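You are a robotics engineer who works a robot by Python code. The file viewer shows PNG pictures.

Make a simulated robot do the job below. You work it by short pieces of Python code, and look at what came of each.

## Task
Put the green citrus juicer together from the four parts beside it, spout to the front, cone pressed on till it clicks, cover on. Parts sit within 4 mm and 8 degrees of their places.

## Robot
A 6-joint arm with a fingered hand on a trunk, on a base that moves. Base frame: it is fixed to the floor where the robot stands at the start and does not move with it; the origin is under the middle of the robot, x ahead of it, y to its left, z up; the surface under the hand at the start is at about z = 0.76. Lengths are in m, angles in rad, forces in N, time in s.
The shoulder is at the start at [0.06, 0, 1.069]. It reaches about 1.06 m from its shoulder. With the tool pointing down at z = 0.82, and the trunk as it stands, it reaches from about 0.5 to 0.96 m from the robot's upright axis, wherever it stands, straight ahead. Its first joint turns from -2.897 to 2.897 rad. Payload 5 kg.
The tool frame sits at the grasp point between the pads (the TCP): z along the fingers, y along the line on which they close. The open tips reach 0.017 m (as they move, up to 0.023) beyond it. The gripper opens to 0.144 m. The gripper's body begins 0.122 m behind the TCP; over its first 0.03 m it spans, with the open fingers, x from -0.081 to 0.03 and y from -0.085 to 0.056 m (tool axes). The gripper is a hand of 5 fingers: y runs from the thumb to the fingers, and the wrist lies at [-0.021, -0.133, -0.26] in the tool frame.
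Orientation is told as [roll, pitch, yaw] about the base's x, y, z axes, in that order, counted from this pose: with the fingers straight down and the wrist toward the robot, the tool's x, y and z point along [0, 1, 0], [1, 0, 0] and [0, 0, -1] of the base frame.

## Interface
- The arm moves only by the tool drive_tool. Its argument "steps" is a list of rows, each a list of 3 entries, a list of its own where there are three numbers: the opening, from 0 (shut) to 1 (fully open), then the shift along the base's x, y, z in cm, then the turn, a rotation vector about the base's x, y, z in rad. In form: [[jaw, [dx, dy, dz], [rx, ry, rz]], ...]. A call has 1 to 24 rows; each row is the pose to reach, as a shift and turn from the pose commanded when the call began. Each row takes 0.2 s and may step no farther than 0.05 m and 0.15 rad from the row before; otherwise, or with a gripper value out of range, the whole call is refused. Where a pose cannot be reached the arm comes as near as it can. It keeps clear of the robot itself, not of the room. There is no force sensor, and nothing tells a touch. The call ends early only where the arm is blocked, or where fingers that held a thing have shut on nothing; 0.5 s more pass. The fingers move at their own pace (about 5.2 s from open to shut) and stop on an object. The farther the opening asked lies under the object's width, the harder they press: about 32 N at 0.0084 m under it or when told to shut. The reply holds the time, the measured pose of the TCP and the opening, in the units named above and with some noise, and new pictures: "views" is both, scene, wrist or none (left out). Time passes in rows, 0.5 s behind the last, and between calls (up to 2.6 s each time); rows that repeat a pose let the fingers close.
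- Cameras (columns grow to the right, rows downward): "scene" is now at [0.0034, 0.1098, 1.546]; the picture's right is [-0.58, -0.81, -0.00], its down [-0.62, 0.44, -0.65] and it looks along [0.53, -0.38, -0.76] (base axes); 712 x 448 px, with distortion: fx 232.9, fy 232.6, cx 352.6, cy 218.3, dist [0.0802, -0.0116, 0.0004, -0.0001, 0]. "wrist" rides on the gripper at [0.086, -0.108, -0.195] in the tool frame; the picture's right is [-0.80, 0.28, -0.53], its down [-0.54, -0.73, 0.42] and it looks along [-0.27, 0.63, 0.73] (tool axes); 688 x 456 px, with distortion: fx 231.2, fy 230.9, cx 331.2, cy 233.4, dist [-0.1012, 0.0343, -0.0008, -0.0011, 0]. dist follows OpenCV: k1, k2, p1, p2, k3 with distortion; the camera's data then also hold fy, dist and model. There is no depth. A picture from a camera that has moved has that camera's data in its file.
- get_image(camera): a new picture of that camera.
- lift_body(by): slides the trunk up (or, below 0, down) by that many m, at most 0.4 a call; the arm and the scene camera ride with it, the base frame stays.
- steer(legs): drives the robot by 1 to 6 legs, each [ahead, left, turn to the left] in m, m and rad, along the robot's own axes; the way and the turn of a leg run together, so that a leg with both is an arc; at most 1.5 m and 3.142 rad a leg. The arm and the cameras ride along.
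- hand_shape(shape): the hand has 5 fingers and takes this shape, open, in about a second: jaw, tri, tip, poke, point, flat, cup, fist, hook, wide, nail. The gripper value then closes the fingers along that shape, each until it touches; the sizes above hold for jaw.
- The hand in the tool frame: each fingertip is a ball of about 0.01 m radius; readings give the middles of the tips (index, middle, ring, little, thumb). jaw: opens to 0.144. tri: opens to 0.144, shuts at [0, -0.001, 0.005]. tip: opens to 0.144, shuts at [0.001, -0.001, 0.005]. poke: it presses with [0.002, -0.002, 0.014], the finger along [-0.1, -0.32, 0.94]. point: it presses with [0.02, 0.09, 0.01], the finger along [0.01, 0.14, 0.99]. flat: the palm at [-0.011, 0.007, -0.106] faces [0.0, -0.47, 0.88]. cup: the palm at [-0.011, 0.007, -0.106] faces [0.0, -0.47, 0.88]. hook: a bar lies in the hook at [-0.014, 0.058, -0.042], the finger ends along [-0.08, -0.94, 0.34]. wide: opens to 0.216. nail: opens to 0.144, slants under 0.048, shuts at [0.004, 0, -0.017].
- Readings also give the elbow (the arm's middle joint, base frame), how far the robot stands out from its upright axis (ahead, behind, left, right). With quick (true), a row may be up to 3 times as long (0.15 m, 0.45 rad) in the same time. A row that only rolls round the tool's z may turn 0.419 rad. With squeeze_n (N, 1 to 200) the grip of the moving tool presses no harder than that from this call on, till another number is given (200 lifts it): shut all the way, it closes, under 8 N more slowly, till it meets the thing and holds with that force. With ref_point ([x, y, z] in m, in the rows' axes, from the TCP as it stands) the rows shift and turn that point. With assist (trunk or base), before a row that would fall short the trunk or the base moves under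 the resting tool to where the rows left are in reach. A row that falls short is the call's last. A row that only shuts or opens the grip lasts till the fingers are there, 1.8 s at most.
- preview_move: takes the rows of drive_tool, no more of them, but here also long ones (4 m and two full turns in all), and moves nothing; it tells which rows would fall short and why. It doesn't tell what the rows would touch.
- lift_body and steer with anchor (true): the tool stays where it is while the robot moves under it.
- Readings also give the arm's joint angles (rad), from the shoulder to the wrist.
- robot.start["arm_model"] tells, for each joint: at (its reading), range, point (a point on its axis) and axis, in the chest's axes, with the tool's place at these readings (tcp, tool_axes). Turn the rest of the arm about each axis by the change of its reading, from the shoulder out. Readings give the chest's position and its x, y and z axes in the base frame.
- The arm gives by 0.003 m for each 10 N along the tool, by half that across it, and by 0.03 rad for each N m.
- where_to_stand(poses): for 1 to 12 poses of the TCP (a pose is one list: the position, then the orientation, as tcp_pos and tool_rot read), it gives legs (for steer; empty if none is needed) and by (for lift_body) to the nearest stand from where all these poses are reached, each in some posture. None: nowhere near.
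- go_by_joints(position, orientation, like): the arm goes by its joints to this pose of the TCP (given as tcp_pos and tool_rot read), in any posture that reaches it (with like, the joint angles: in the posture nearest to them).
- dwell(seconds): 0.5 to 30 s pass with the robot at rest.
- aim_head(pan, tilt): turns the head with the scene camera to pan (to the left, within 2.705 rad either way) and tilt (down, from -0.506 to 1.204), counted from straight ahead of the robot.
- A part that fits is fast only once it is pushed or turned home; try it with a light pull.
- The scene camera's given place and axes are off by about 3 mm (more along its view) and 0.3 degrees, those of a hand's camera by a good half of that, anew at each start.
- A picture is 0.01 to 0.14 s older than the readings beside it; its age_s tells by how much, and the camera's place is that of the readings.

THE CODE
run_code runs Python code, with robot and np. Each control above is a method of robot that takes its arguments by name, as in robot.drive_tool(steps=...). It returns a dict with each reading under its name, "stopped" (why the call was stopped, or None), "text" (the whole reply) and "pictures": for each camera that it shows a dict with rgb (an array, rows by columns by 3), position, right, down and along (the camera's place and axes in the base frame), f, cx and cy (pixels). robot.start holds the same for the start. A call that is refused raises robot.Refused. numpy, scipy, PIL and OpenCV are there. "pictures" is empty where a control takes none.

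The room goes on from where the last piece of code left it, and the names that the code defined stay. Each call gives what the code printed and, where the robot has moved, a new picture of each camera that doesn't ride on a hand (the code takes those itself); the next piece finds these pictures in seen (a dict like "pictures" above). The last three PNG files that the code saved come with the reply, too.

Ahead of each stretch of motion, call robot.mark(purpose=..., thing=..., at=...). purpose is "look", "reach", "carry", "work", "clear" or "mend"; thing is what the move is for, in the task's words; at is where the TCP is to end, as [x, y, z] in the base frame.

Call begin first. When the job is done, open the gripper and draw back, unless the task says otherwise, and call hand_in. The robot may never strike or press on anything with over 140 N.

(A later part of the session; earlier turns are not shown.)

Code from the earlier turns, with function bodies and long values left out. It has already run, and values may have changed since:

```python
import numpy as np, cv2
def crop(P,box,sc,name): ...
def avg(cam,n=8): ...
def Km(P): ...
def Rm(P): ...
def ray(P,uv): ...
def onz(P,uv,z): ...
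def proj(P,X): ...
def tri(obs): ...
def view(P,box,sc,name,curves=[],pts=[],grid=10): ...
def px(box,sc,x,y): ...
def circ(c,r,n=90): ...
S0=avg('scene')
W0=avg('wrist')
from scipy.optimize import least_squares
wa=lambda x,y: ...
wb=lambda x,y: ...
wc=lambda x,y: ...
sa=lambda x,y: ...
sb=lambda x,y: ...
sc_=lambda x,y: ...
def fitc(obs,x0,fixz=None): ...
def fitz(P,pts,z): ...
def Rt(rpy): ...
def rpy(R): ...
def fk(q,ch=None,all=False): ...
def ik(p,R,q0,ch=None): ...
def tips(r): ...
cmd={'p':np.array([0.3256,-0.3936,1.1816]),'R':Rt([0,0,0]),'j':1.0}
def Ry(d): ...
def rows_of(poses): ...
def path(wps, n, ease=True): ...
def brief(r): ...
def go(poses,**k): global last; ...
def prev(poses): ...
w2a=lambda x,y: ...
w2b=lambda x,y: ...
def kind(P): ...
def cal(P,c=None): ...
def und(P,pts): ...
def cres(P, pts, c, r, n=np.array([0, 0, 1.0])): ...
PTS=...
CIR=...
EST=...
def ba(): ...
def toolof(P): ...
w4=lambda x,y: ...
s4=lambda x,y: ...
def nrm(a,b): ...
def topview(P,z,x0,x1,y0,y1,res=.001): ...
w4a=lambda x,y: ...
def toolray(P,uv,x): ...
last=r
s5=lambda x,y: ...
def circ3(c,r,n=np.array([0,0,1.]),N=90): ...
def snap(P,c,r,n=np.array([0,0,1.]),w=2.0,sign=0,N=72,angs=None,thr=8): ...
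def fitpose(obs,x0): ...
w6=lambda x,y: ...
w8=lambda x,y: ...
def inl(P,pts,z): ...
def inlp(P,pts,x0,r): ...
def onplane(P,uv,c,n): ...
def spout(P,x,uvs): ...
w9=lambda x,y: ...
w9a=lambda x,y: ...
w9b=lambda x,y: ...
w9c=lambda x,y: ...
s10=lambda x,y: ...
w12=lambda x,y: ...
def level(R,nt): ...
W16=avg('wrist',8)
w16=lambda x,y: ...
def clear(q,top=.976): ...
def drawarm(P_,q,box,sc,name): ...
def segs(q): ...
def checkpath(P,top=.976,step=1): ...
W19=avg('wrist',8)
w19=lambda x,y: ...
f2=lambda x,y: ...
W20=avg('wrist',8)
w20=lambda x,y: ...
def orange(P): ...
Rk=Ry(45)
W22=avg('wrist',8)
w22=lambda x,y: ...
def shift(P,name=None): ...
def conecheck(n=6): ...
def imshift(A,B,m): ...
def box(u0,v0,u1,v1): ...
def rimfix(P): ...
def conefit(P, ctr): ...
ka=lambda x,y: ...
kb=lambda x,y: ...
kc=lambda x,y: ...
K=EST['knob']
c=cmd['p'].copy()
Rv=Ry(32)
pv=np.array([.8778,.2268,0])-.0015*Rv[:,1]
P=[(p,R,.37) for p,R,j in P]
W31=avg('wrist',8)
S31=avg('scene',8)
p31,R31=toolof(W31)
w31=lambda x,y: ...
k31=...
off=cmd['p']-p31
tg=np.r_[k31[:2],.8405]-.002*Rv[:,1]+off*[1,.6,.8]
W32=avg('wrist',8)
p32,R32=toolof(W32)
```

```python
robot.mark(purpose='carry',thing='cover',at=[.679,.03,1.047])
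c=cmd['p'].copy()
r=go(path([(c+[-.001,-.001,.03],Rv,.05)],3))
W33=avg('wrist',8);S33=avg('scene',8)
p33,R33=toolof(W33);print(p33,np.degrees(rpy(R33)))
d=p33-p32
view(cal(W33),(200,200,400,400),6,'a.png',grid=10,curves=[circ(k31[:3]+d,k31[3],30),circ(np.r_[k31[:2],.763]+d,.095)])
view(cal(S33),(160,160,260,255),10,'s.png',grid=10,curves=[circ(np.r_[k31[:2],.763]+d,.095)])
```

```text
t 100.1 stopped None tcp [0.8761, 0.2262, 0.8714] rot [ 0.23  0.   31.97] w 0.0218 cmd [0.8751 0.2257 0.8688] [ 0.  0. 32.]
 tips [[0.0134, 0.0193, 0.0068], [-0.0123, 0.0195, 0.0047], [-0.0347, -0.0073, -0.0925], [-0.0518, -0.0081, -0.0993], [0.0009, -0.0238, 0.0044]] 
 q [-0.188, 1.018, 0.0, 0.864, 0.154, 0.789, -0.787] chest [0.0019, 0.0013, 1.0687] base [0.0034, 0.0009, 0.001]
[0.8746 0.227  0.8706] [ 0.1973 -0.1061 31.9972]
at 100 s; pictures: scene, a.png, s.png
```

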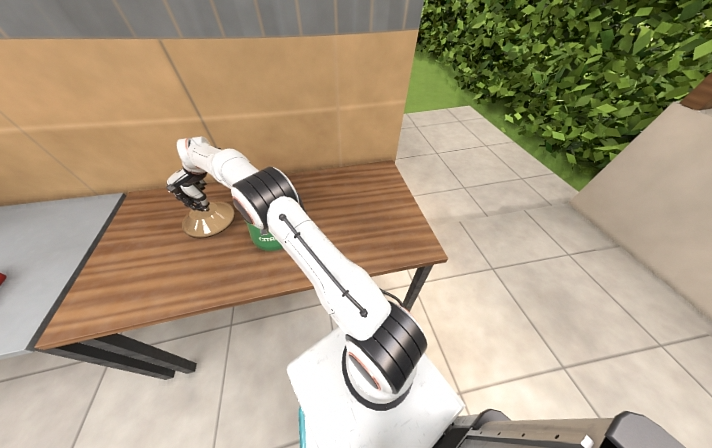

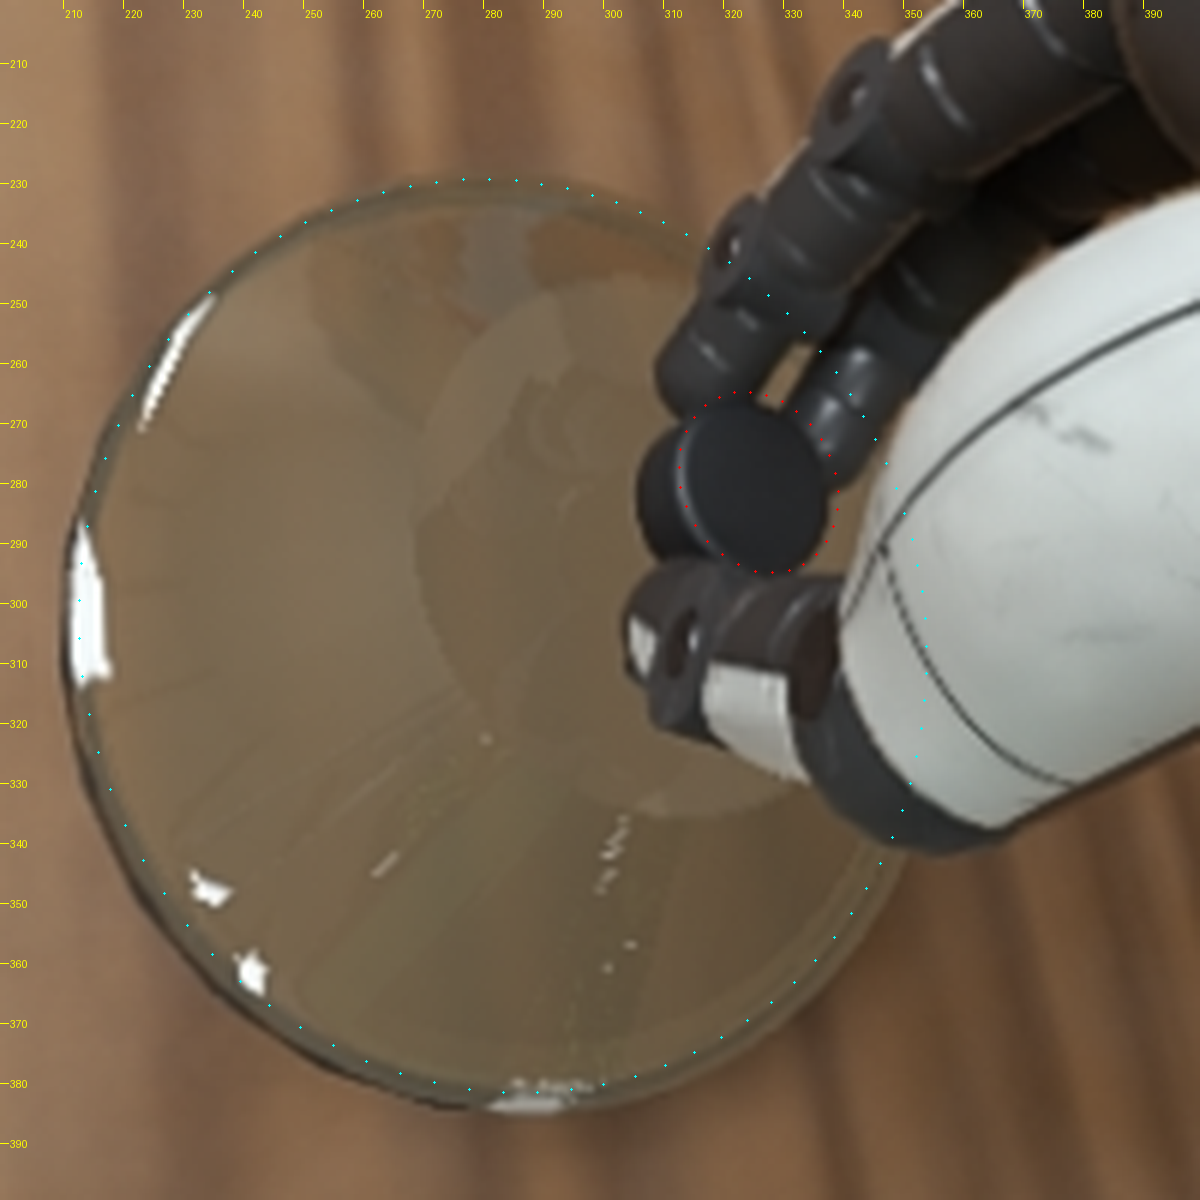

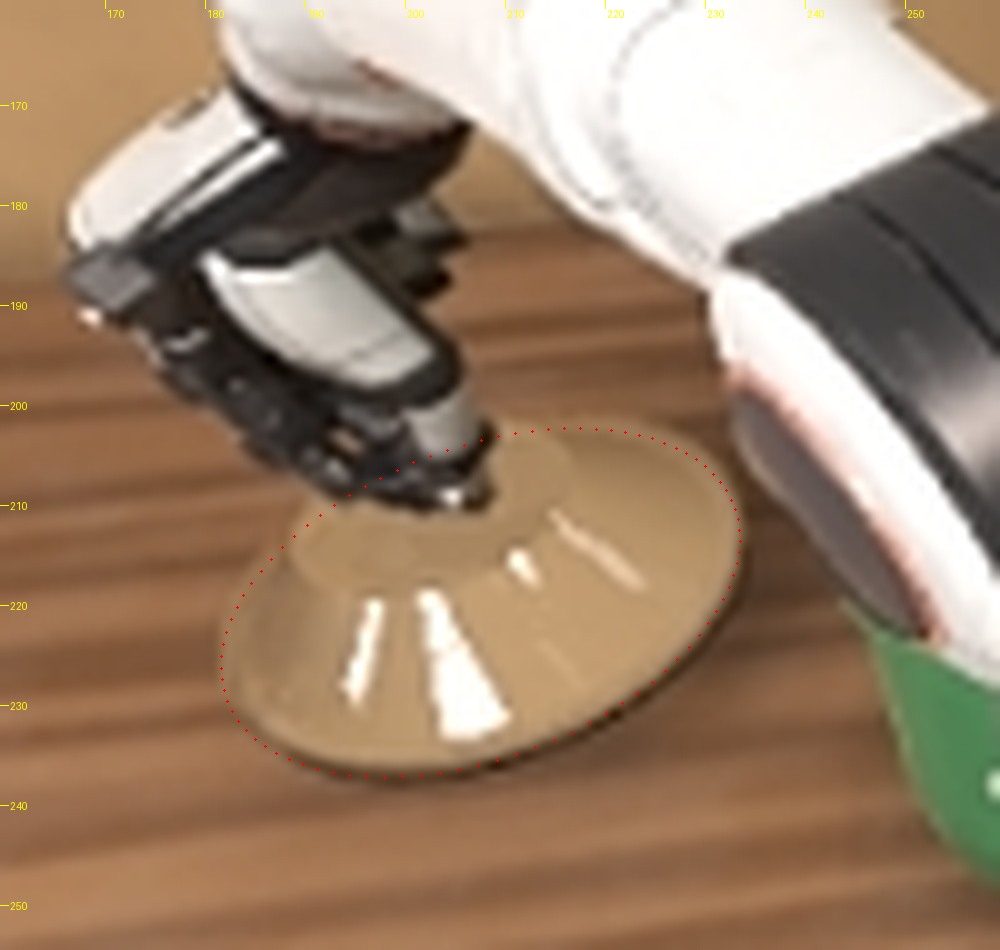

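```python
o33=[w31(*p) for p in [(60,600),(90,470),(170,335),(300,225),(400,187),(490,176),(600,188),(690,225),(68,730),(130,890),(240,1020),(380,1094),(520,1113),(660,1088),(790,1010),(900,870)]]
zc=.766+d[2];f=fitz(cal(W33),o33,zc);print(f)
kn=fitz(cal(W33),[w31(*p) for p in [(675,470),(692,422),(735,400),(800,428),(829,495),(815,552),(770,575),(705,540)]],.842+d[2]);print(kn)
cov_t=R33.T@(np.r_[f[0][:2],.7628+d[2]]-p33);print(cov_t)
Rf=Ry(42);C=np.array([.6784,.0294,0])
pf=C+[0,0,.984]-Rf@cov_t+[.0008,-.0015,-.0012];print(pf)
c=cmd['p'].copy()
P=path([(c+[-.006,-.006,.10],Rv,.05),(np.array([.825,.176,1.088]),Ry(34),.05),(np.array([.77,.121,1.106]),Ry(37),.05),(pf+[.02,.02,.038],Ry(41),.05),(pf,Rf,.05)],20)
q=last['joint angles']
for p_,R_,j in P:
    q,e=ik(p_,R_,q);print(p_.round(3),'dist',round(np.linalg.norm(p_[:2]-C[:2]),3),'bottom',round(p_[2]-.078,3),q.round(2),round(e,4))
prev(P)
```

```text
(array([0.8746, 0.2257, 0.7969, 0.0968]), np.float64(0.0009489841674840453))
(array([0.8748, 0.2271, 0.8729, 0.015 ]), np.float64(0.0002725768077672634))
[-0.0013 -0.0008  0.077 ]
[0.6789 0.0294 1.0598]
[0.875 0.226 0.875] dist 0.278 bottom 0.797 [-0.19  1.02  0.    0.84  0.14  0.8  -0.78] 0.0
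[0.875 0.225 0.889] dist 0.277 bottom 0.811 [-0.19  1.01  0.    0.83  0.12  0.83 -0.78] 0.0
[0.874 0.225 0.909] dist 0.276 bottom 0.831 [-0.19  0.99  0.    0.82  0.1   0.87 -0.77] 0.0
[0.872 0.223 0.936] dist 0.274 bottom 0.858 [-0.19  0.96  0.    0.8   0.07  0.92 -0.77] 0.0
[0.87  0.22  0.963] dist 0.27 bottom 0.885 [-0.18  0.94  0.    0.78  0.04  0.97 -0.77] 0.0
[0.866 0.217 0.99 ] dist 0.265 bottom 0.912 [-0.18  0.91  0.    0.76  0.02  1.03 -0.78] 0.0
[0.859 0.21  1.019] dist 0.255 bottom 0.941 [-0.17  0.87  0.    0.76  0.    1.08 -0.79] 0.0
[0.85  0.201 1.047] dist 0.242 bottom 0.969 [-0.16  0.83  0.    0.77 -0.01  1.13 -0.82] 0.0
[0.839 0.19  1.071] dist 0.227 bottom 0.993 [-0.14  0.78  0.    0.79 -0.01  1.17 -0.85] 0.0
[0.826 0.177 1.087] dist 0.209 bottom 1.009 [-0.13  0.72  0.    0.85  0.    1.18 -0.88] 0.0
[0.811 0.162 1.096] dist 0.187 bottom 1.018 [-0.1   0.65  0.    0.93  0.03  1.17 -0.93] 0.0
[0.791 0.142 1.103] dist 0.159 bottom 1.025 [-0.07  0.58  0.    1.04  0.07  1.16 -1.  ] 0.0
[0.77  0.121 1.106] dist 0.13 bottom 1.028 [-0.04  0.5   0.    1.14  0.11  1.15 -1.07] 0.0
[0.75  0.101 1.105] dist 0.101 bottom 1.027 [-0.    0.44  0.    1.24  0.15  1.15 -1.14] 0.0
[0.729 0.08  1.104] dist 0.071 bottom 1.026 [ 0.04  0.38  0.    1.33  0.19  1.15 -1.22] 0.0
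[0.71  0.06  1.101] dist 0.044 bottom 1.023 [ 0.08  0.33  0.    1.4   0.22  1.16 -1.3 ] 0.0
[0.695 0.045 1.095] dist 0.023 bottom 1.017 [ 0.11  0.3   0.    1.46  0.24  1.16 -1.36] 0.0
[0.686 0.037 1.08 ] dist 0.01 bottom 1.002 [ 0.13  0.28  0.    1.52  0.28  1.13 -1.41] 0.0
[0.681 0.032 1.066] dist 0.003 bottom 0.988 [ 0.14  0.28  0.    1.56  0.3   1.11 -1.44] 0.0
[0.679 0.029 1.06 ] dist 0.001 bottom 0.982 [ 0.14  0.28  0.    1.58  0.32  1.1  -1.45] 0.0
every row is in reach
fingertips at the last pose, as now bent (base frame): [[0.685, 0.053, 1.055], [0.701, 0.035, 1.056], [0.697, 0.0, 1.154], [0.707, -0.014, 1.161], [0.661, 0.014, 1.057]]
at 100 s; pictures: scene
```

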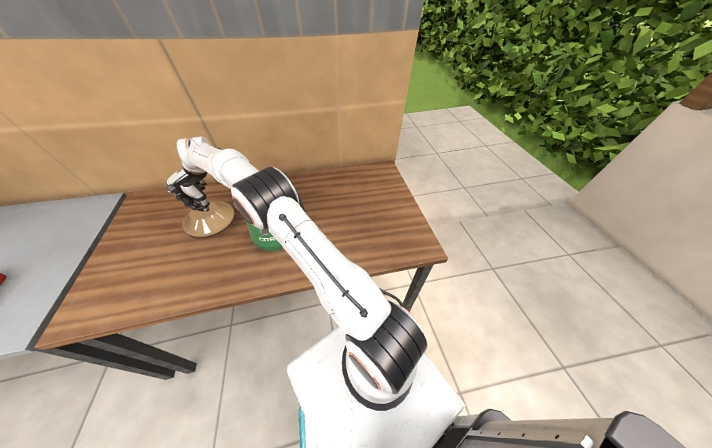

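```python
P=path([(c+[-.006,-.006,.10],Rv,.05),(np.array([.825,.176,1.088]),Ry(34),.05),(np.array([.77,.121,1.106]),Ry(38),.05),(pf+[.024,.02,.036],Rf,.05)],18)
r=go(P)
W34=avg('wrist',8);S34=avg('scene',8)
p34,R34=toolof(W34);print(p34,np.degrees(rpy(R34)))
view(cal(W34),(140,200,380,410),5.5,'a.png',grid=10,curves=[circ([.6784,.0294,.9755],.086),circ(p34+R34@cov_t+[0,0,.003],.0968)])
view(cal(S34),(205,145,305,255),10,'s.png',grid=10,curves=[circ([.6784,.0294,.9755],.0897),circ(p34+R34@cov_t+[0,0,.003],.0968)])
```

```text
t 104.8 stopped None tcp [0.7028, 0.0506, 1.0968] rot [ 0.06  0.23 42.  ] w 0.0218 cmd [0.7029 0.0494 1.0958] [ 0.  0. 42.]
 tips [[0.0134, 0.0193, 0.0068], [-0.0123, 0.0195, 0.0047], [-0.0361, -0.0056, -0.0926], [-0.0532, -0.0078, -0.1002], [0.0009, -0.0238, 0.0044]] 
 q [0.098, 0.319, 0.0, 1.428, 0.232, 1.176, -1.363] chest [0.0023, -0.0001, 1.0685] base [0.0034, 0.0009, 0.001]
[0.7015 0.05   1.0964] [-0.0641  0.0529 41.9668]
at 105 s; pictures: scene, a.png, s.png
```

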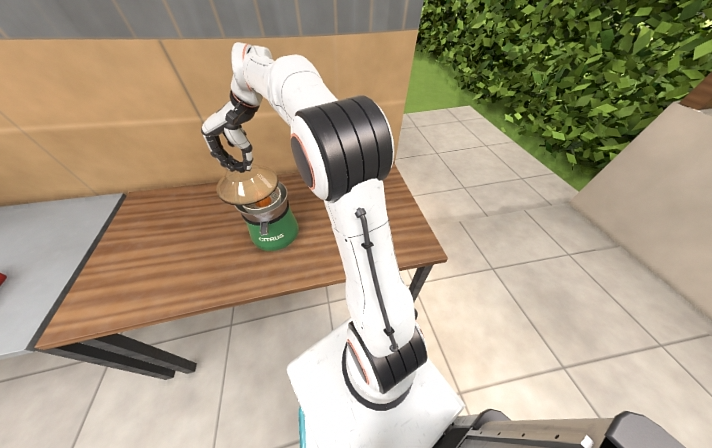

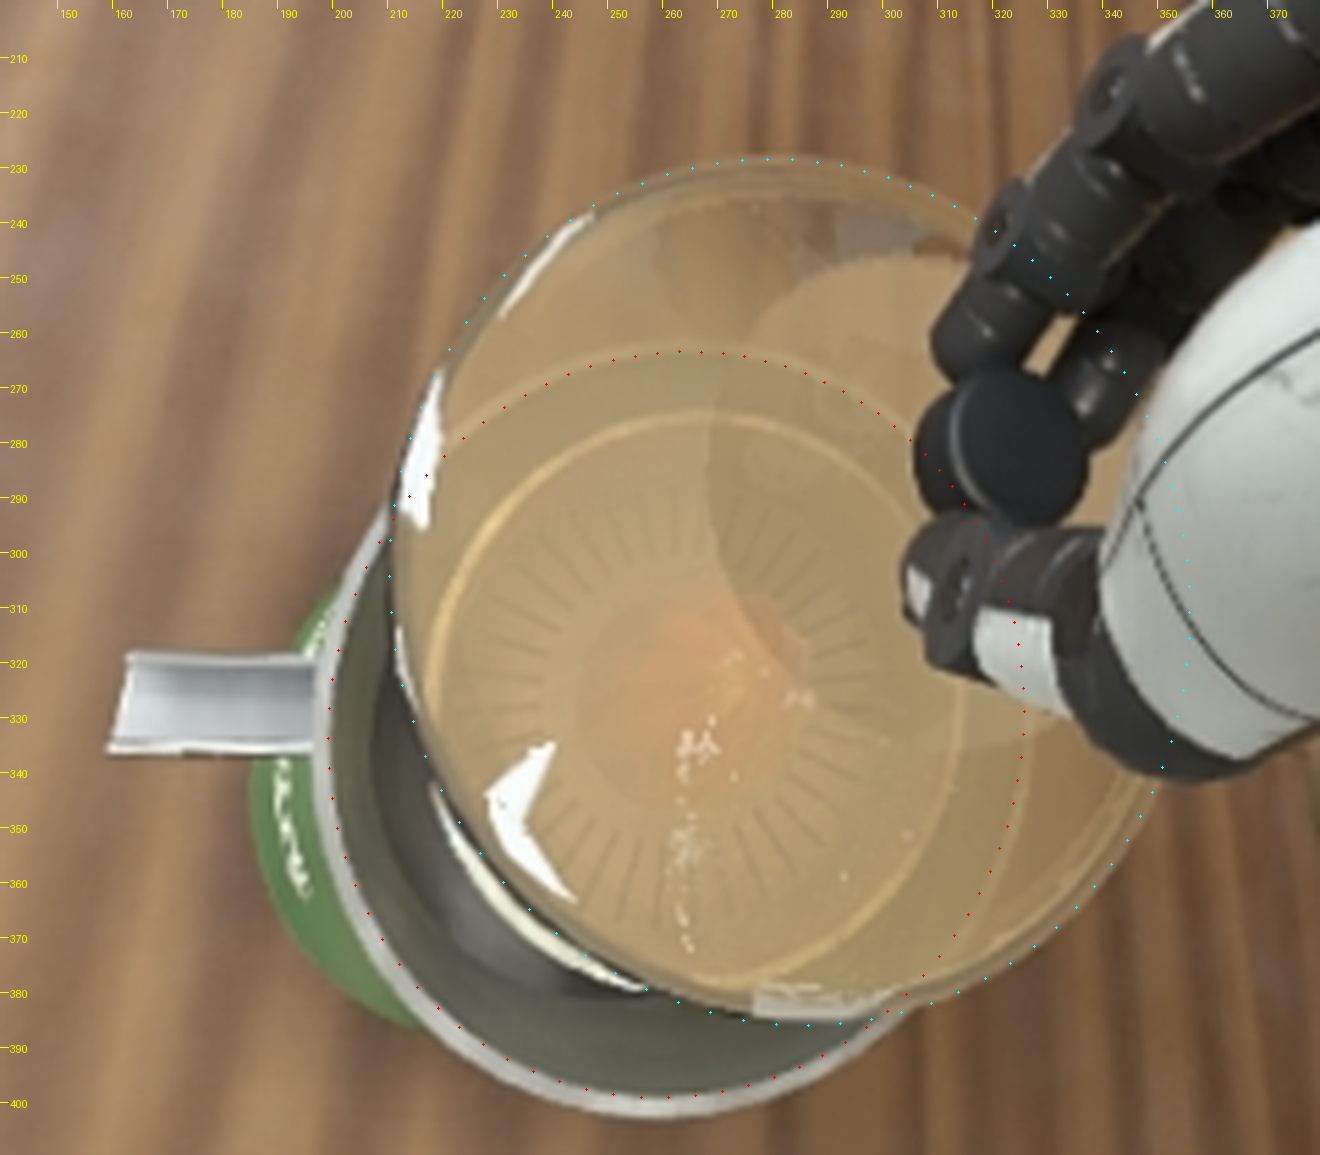

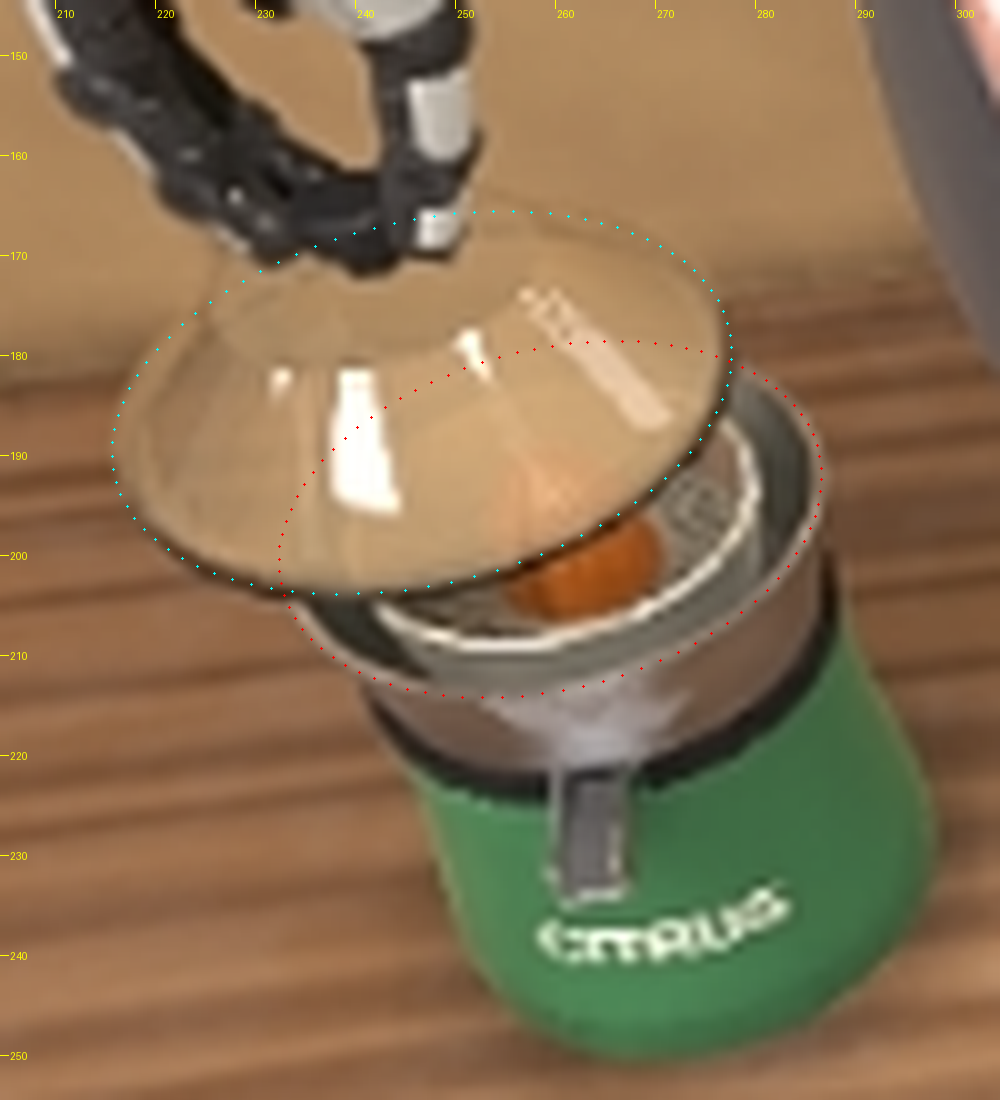

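```python
w34=lambda x,y:px((140,200),5.5,x,y)
def covfit(P,pts,zb,r=None):
    def res(x):
        rr=x[2] if r is None else r
        e=[np.linalg.norm(np.array([onz(cal(P),p,z)[:2] for p in pts])-x[:2],axis=1)-rr for z in (zb,zb+.009)]
        return np.minimum(*e)
    s=least_squares(res,np.r_[toolof(P)[0][:2],.096],x_scale=.001);return s.x,(s.fun*1000).round(1)
o34=[w34(*p) for p in [(389,560),(402,455),(470,320),(600,203),(700,162),(790,154),(890,172),(980,212),(400,670),(440,785),(520,897),(640,985),(780,1022),(900,1011),(1030,945),(1130,838),(1160,785)]]
cf=covfit(W34,o34,(p34+R34@cov_t)[2]);print(cf,p34+R34@cov_t)
print(covfit(W33,o33,(p33+R33@cov_t)[2]),p33+R33@cov_t)
b34=inl(W34,snap(W34,[.6784,.0294,.9755],.086,w=2.5,sign=1,thr=2),.9755);bc=fitz(cal(W34),b34,.9755);print(len(b34),bc)
cov_t=R34.T@(np.r_[cf[0][:2],(p34+R34@cov_t)[2]]-p34);print(cov_t)
dd=np.r_[bc[0][:2],.980]-(p34+R34@cov_t);print(dd)
assert np.linalg.norm(dd-[-.024,-.02,-.039])<.004
c=cmd['p']+dd
r=go(path([(c+[.004,.0035,.014],Rf,.05),(c,Rf,.05)],6))
W35=avg('wrist',8);S35=avg('scene',8)
p35,R35=toolof(W35);print(p35,np.degrees(rpy(R35)),'cover',p35+R35@cov_t)
view(cal(W35),(140,200,380,410),5.5,'a.png',grid=10,curves=[circ([.6784,.0294,.9755],.086),circ(p35+R35@cov_t,cf[0][2])])
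view(cal(S35),(205,145,305,255),10,'s.png',grid=10,curves=[circ([.6784,.0294,.9755],.0897),circ(p35+R35@cov_t,cf[0][2])])
```

```text
(array([0.7004, 0.0488, 0.0952]), array([ 0. ,  0.7, -0.1, -0.7,  0. ,  0.1, -0. ,  0.4, -0.3, -0.3, -0.2,
        0.4,  0.5,  0.2, -0.7, -0.4,  0.2])) [0.7018 0.0484 1.0194]
(array([0.8723, 0.2259, 0.0946]), array([ 0.7,  0.2, -0.8, -1. , -0.8, -0.4,  0.8,  1. ,  0.6,  0.3,  0.6,
        0.3, -0.5, -0.7, -0.8,  0.6])) [0.8746 0.2257 0.7937]
57 (array([0.6786, 0.0293, 0.9755, 0.0859]), np.float64(0.00012654791686574573))
[-0.0001 -0.0015  0.0769]
[-0.0218 -0.0195 -0.0394]
t 106.4 stopped None tcp [0.6806, 0.031, 1.0567] rot [ 0.06  0.23 42.  ] w 0.0218 cmd [0.6811 0.0299 1.0563] [ 0.  0. 42.]
 tips [[0.0134, 0.0193, 0.0068], [-0.0123, 0.0195, 0.0047], [-0.0361, -0.0056, -0.0926], [-0.0532, -0.0078, -0.1002], [0.0009, -0.0238, 0.0044]] 
 q [0.138, 0.281, 0.0, 1.578, 0.316, 1.087, -1.449] chest [0.0023, -0.0002, 1.0685] base [0.0034, 0.0009, 0.001]
[0.6804 0.0306 1.0567] [-0.0769  0.1702 41.963 ] cover [0.6792 0.0293 0.9797]
at 106 s; pictures: scene, a.png, s.png
```

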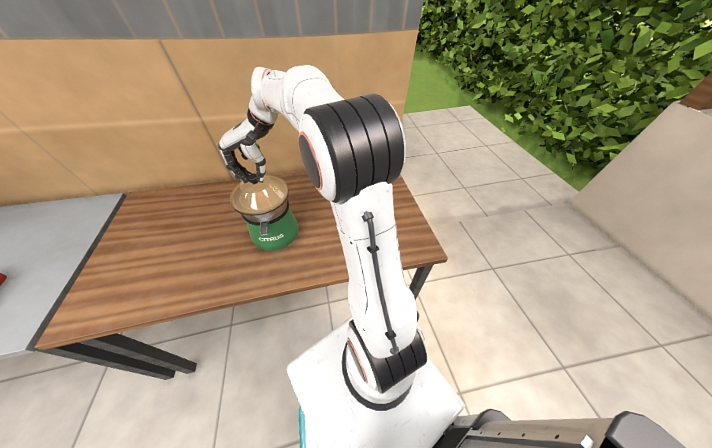

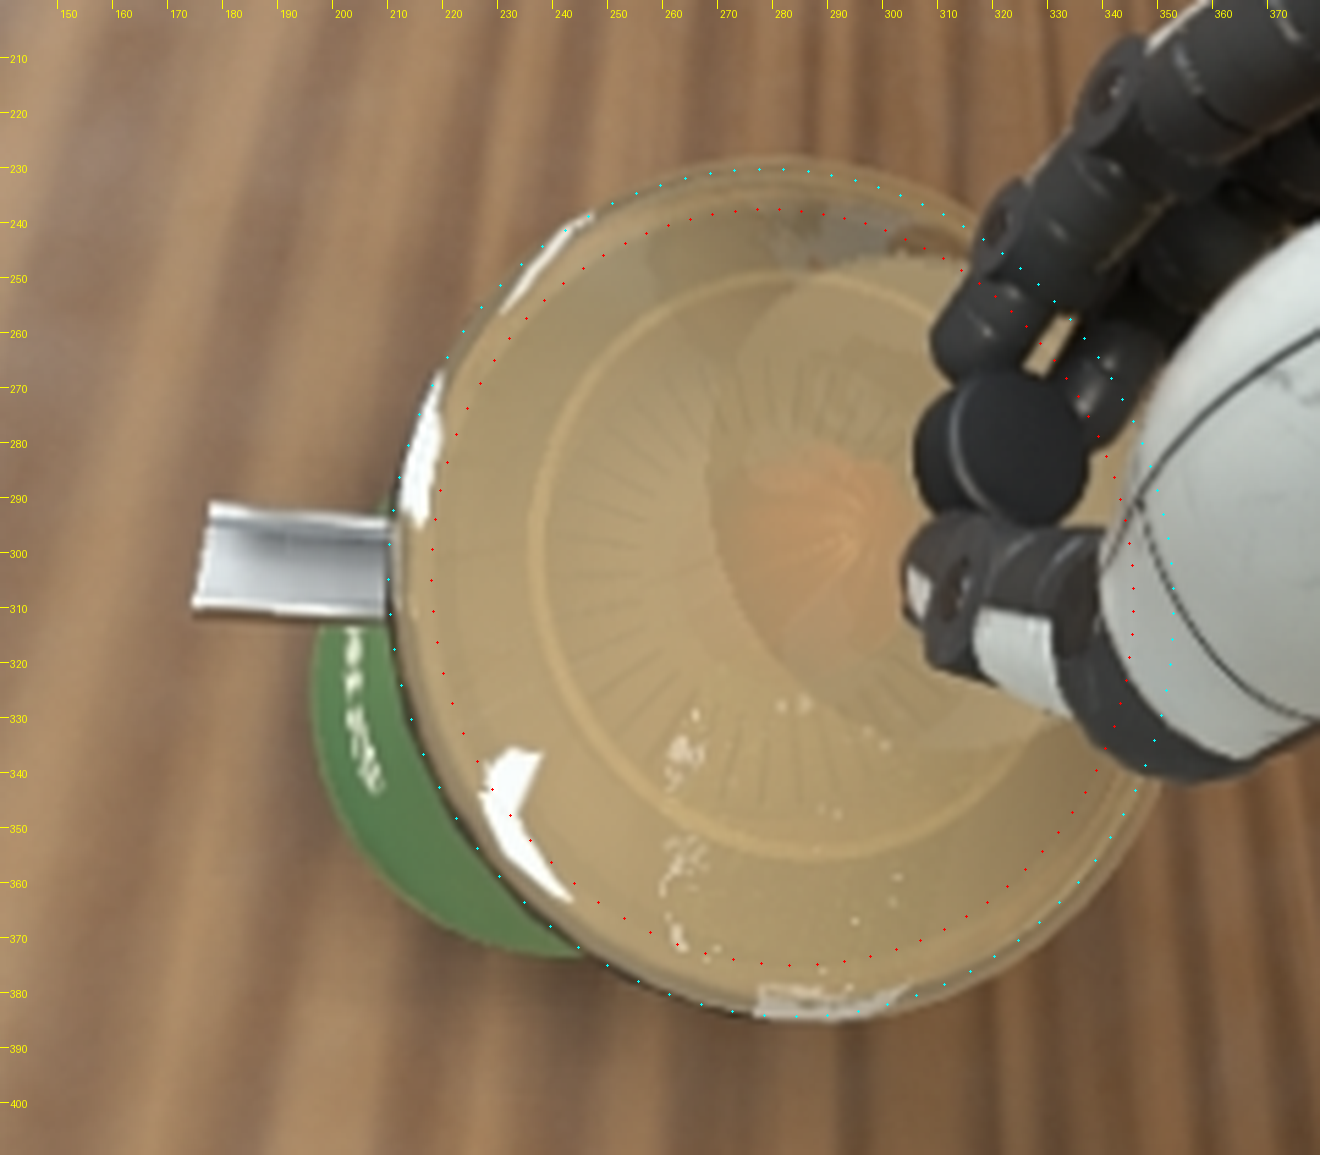

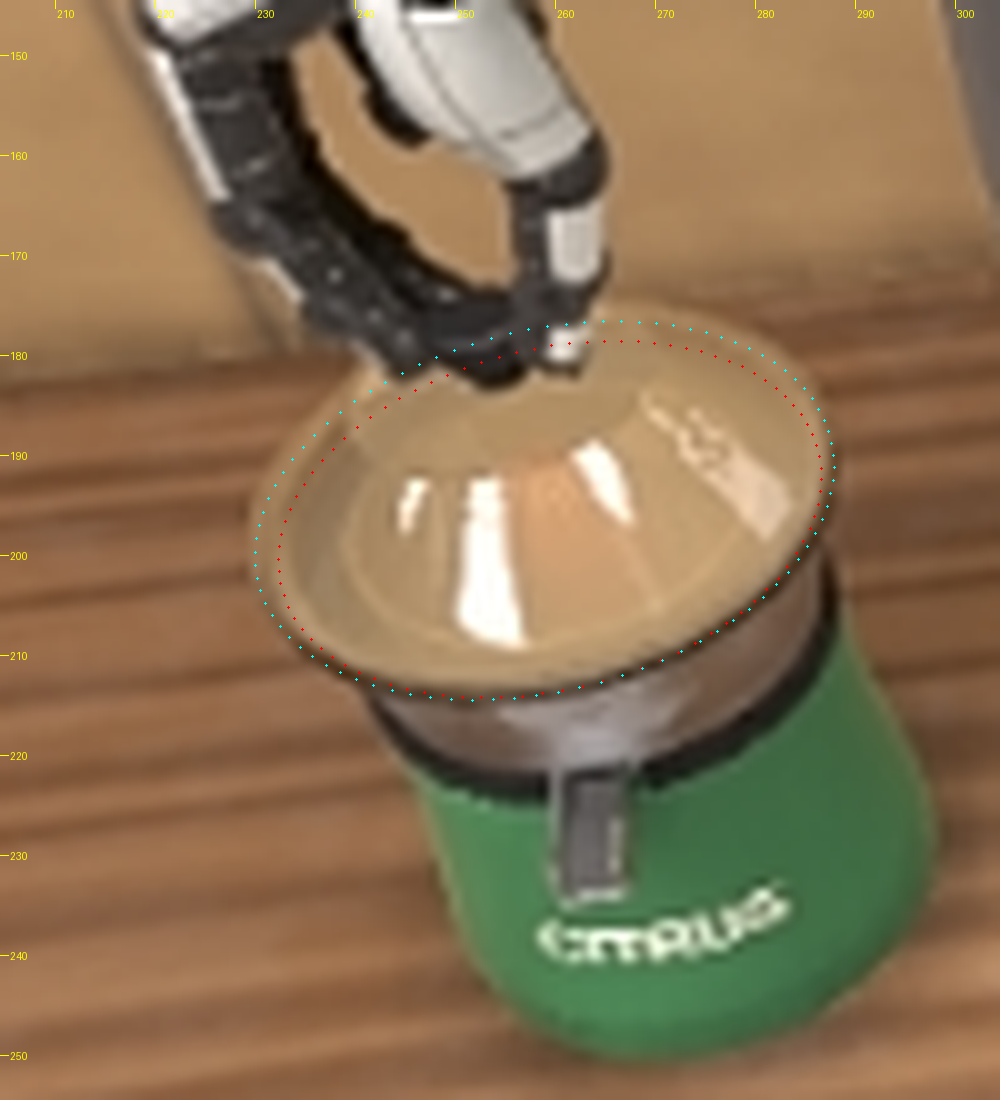

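```python
c=cmd['p'].copy()
r=go([(c+[0,0,-dz],Rf,.05) for dz in [.003,.0065,.0095,.012,.0135]])
W36=avg('wrist',8);S36=avg('scene',8)
p36,R36=toolof(W36);print(p36,np.degrees(rpy(R36)),'dz',p36[2]-cmd['p'][2],'cover',p36+R36@cov_t)
view(cal(W36),(140,200,380,410),5.5,'a.png',grid=10,curves=[circ([.6784,.0294,.9755],.086),circ3(p36+R36@cov_t,cf[0][2],R36@R35.T@[0,0,1.])])
view(cal(S36),(205,145,305,255),10,'s.png',grid=10,curves=[circ([.6784,.0294,.9755],.0897),circ(p36+R36@cov_t,cf[0][2])])
```

```text
t 107.7 stopped None tcp [0.6815, 0.0317, 1.0452] rot [ 0.06  0.11 42.  ] w 0.022 cmd [0.6811 0.0299 1.0428] [ 0.  0. 42.]
 tips [[0.0134, 0.0193, 0.0068], [-0.013, 0.0197, 0.005], [-0.0361, -0.0056, -0.0926], [-0.0532, -0.0078, -0.1002], [0.0007, -0.024, 0.0043]] 
 q [0.138, 0.288, 0.0, 1.6, 0.34, 1.059, -1.463] chest [0.0021, -0.0002, 1.0685] base [0.0034, 0.0009, 0.001]
[0.6802 0.0313 1.0447] [ 0.0347  0.0619 41.9946] dz 0.0019285973452987104 cover [0.6791 0.0302 0.9678]
at 108 s; pictures: scene, a.png, s.png
```

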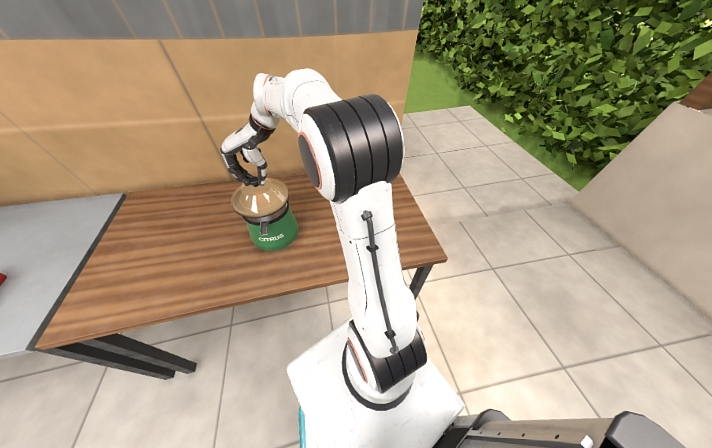

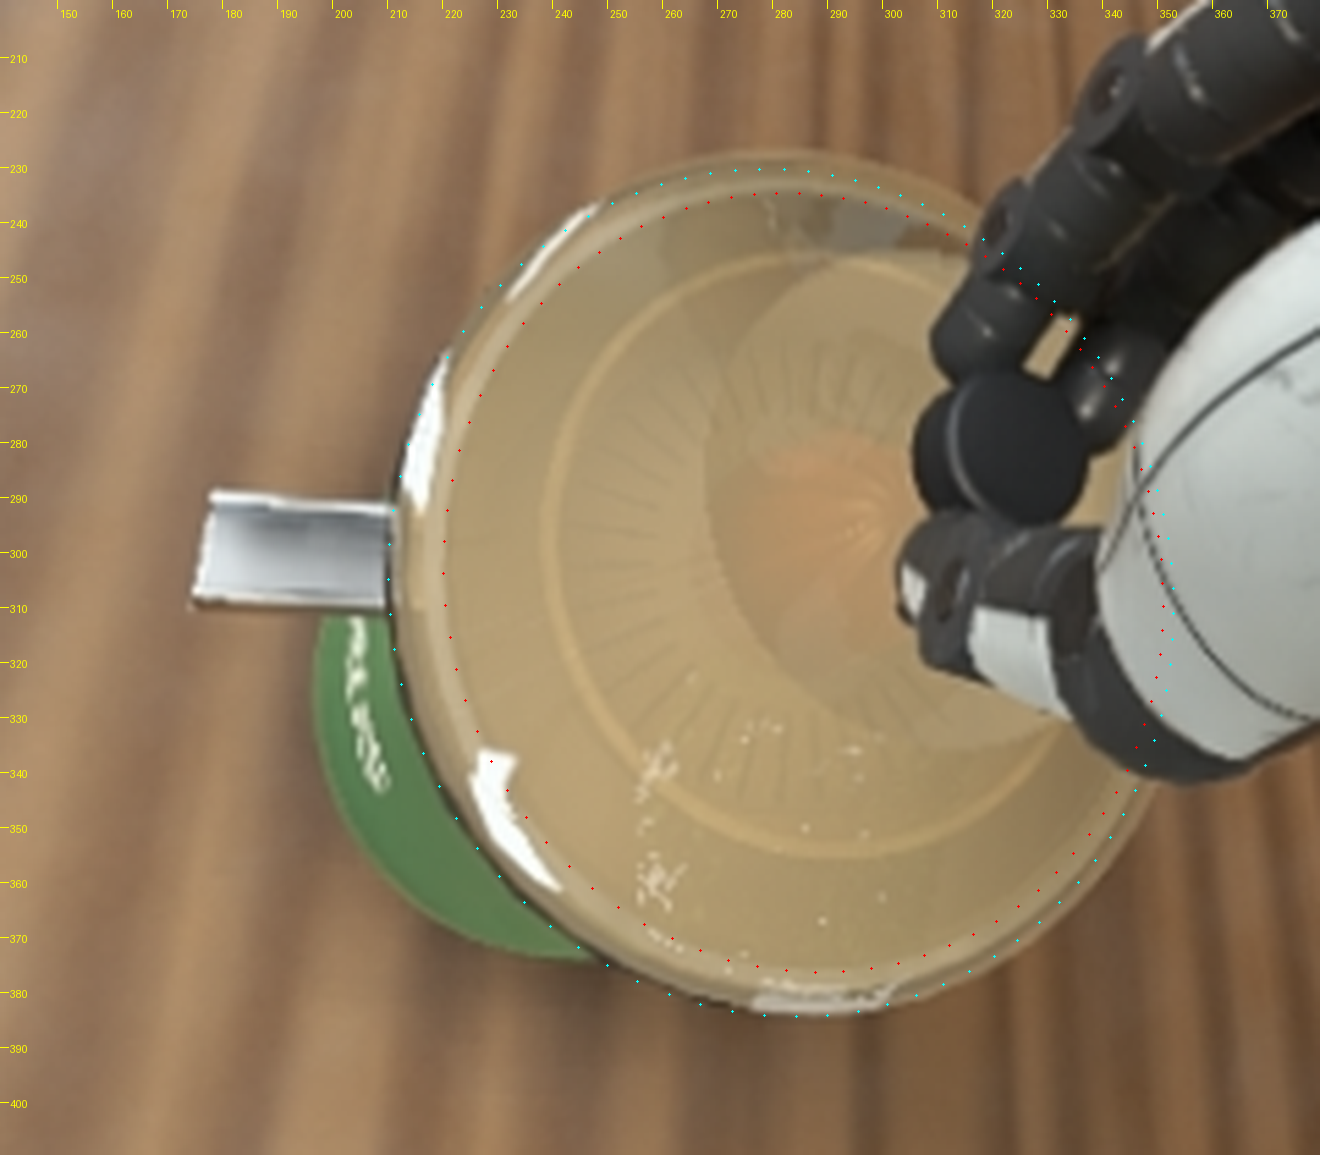

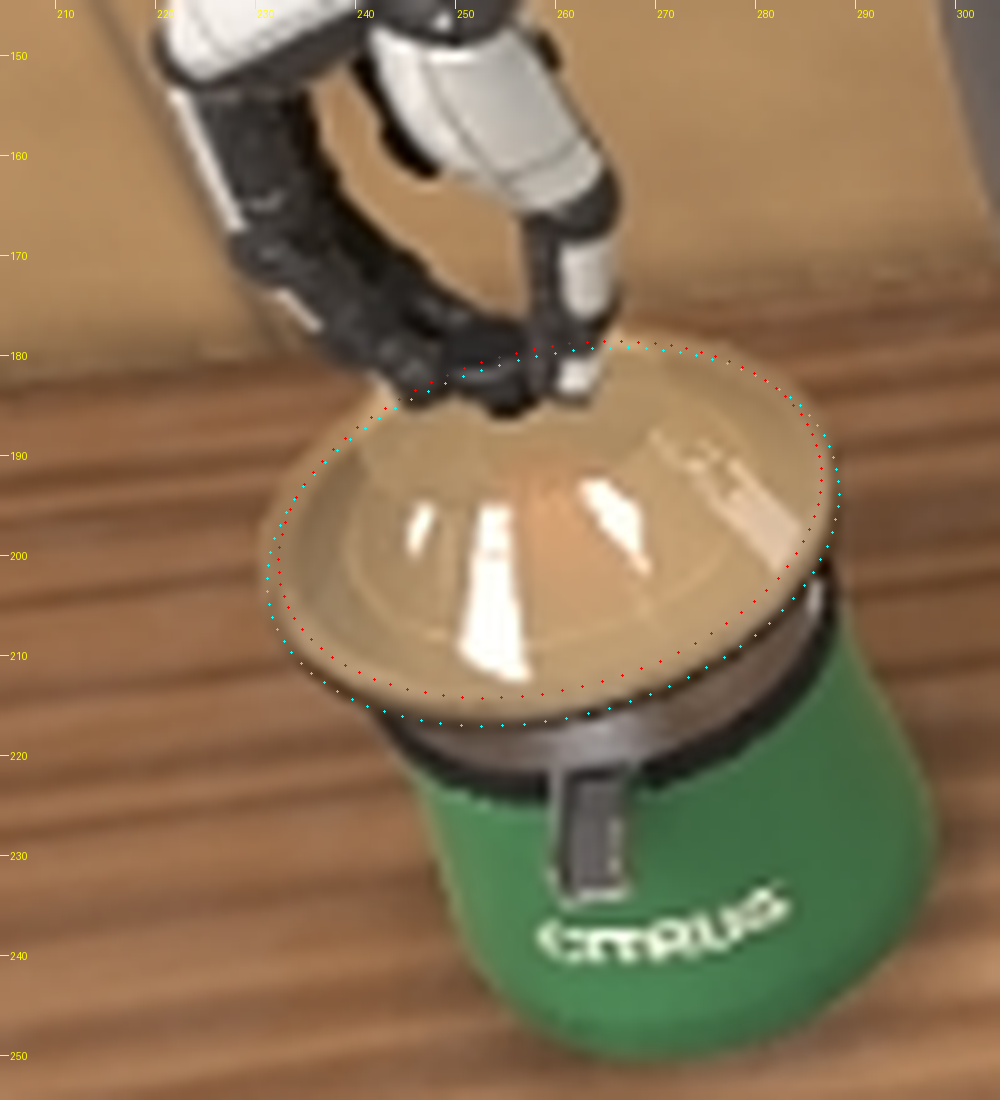

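```python
c=cmd['p'].copy()
robot.mark(purpose='work',thing='cover',at=[.681,.03,1.044])
r=go([(c+[0,0,-dz],Rf,.05) for dz in [.003,.0055]])
W37=avg('wrist',8);S37=avg('scene',8)
p37,R37=toolof(W37);print(p37,np.degrees(rpy(R37)),'dz',p37[2]-cmd['p'][2],'cover',p37+R37@cov_t)
view(cal(W37),(140,200,380,410),5.5,'a.png',grid=10)
```

```text
t 108.5 stopped None tcp [0.6816, 0.0323, 1.0446] rot [-0.06 -0.06 42.  ] w 0.0226 cmd [0.6811 0.0299 1.0373] [ 0.  0. 42.]
 tips [[0.0134, 0.0193, 0.0068], [-0.013, 0.0197, 0.005], [-0.0361, -0.0056, -0.0926], [-0.0532, -0.0078, -0.1002], [0.0007, -0.024, 0.0043]] 
 q [0.138, 0.288, 0.0, 1.604, 0.346, 1.054, -1.466] chest [0.0028, -0.0001, 1.0684] base [0.0034, 0.0009, 0.001]
[0.68   0.0317 1.0455] [-0.1147 -0.1506 41.9876] dz 0.008155018063304986 cover [0.6792 0.0306 0.9685]
at 109 s; pictures: scene, a.png
```

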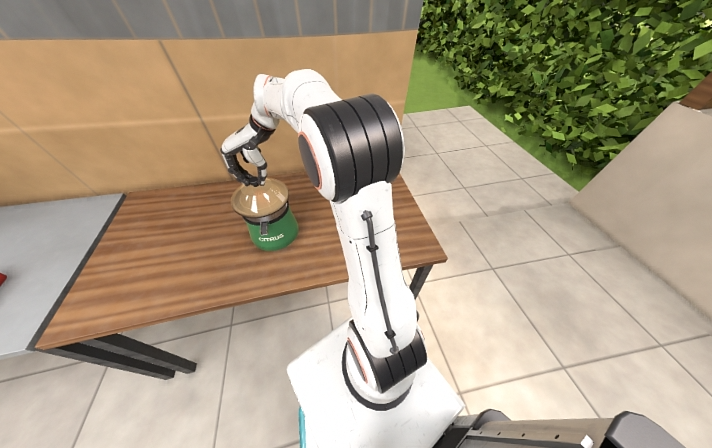

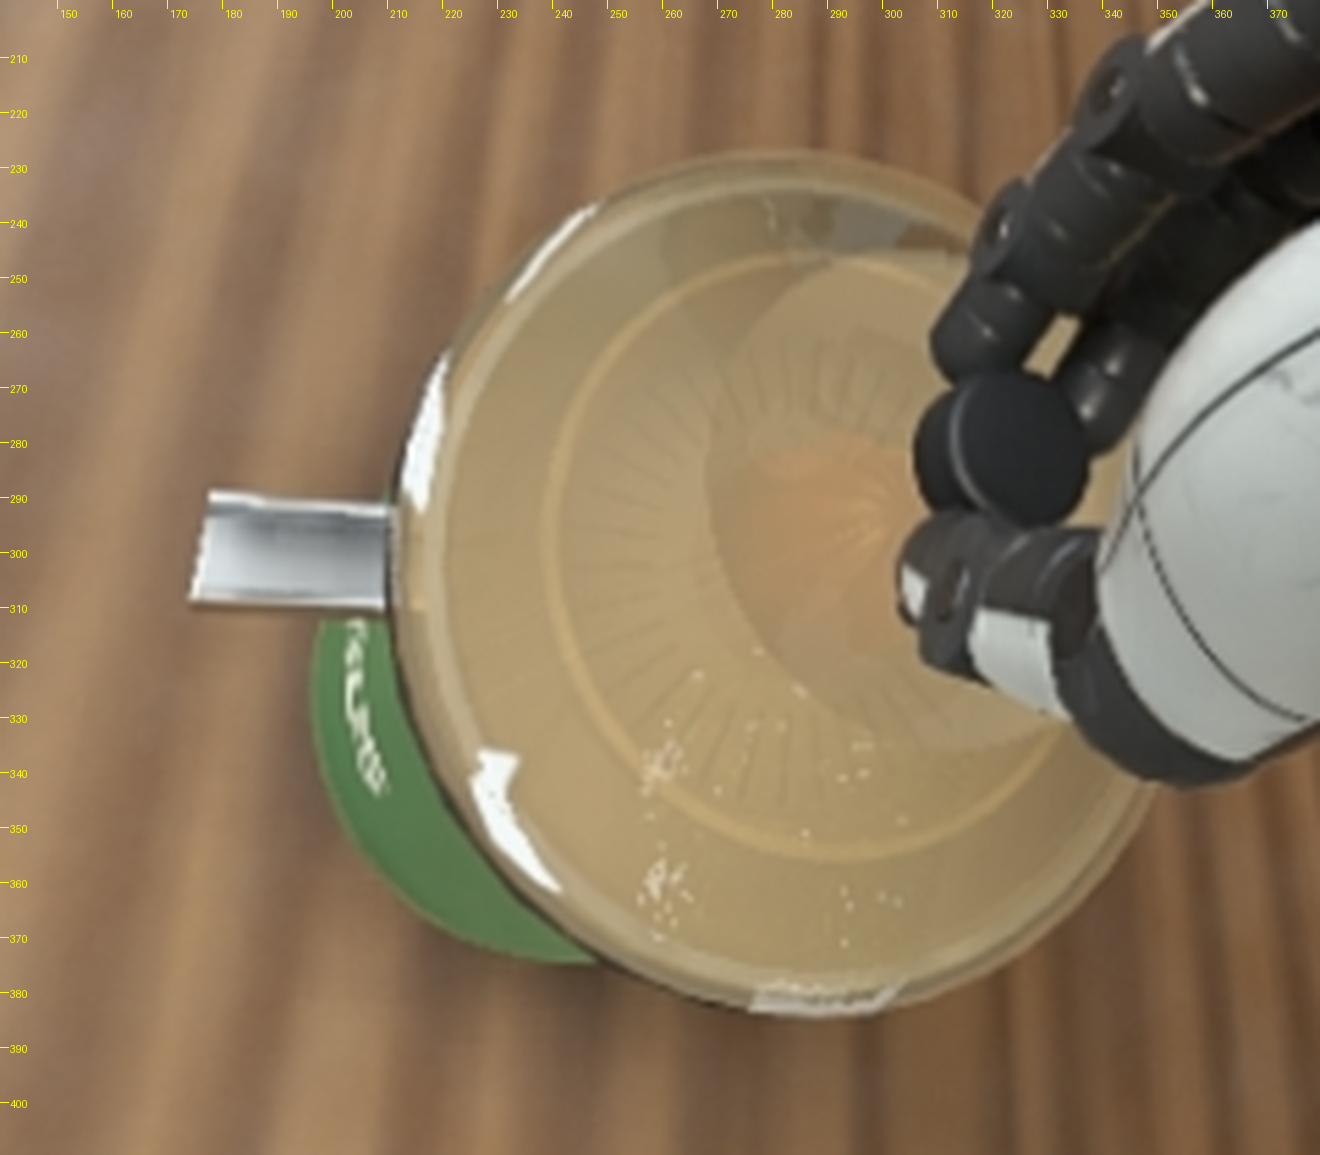

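```python
c=cmd['p'].copy();end=np.array([.56,-.15,1.15])
robot.mark(purpose='clear',thing='cover',at=list(end))
c1=c+[0,0,.0062]
keep=dict(cmd);cmd['p']=c1;cmd['j']=.29
P=[(p,R,1.0) for p,R,j in path([(c1+[0,0,.04],Rf,1),(c1+[-.025,-.035,.075],Ry(40),1),(end,Ry(30),1)],14)]
cmd.update(keep)
r=go([(c1,Rf,.05),(c1,Rf,.29)]+P)
W38=avg('wrist',8);S38=avg('scene',8)
u,v=proj(cal(W38),[.679,.03,.93])[0].astype(int)
sdir=np.array([np.cos(np.radians(157.4)),np.sin(np.radians(157.4)),0])
view(cal(W38),(u-90,v-85,u+90,v+85),7,'a.png',grid=10,curves=[circ([.679,.030,.968],.0952)],pts=[np.array([.679,.03,1.048]),np.array([.6786,.0293,.9285])+.1264*sdir])
view(cal(S38),(215,160,310,260),11,'s.png',grid=10,curves=[circ([.679,.030,.968],.0952)],pts=[np.array([.679,.03,1.048]),np.array([.6786,.0293,.9285])+.1264*sdir])
print(spout(W37,np.array([.6786,.0293,.9755,0,0]),[w34(210,495),w34(191,598)]))
```

```text
t 113.1 stopped None tcp [0.5588, -0.1506, 1.1528] rot [-0.17 -0.06 30.19] w 0.1428 cmd [ 0.56 -0.15  1.15] [ 0.  0. 30.]
 tips [[0.0119, 0.0758, 0.0066], [-0.014, 0.0821, 0.0058], [-0.035, -0.01, -0.0778], [-0.0524, -0.0107, -0.0878], [-0.0002, -0.0823, 0.0034]] 
 q [0.538, 0.017, 0.0, 1.669, 0.211, 1.391, -1.621] chest [0.0027, -0.0004, 1.0683] base [0.0034, 0.0009, 0.001]
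(np.float64(155.98386006566537), np.float64(0.1276899084159555), np.float64(0.021369327510684998), array([0.1284, 0.1279]))
at 113 s; pictures: scene, a.png, s.png
```

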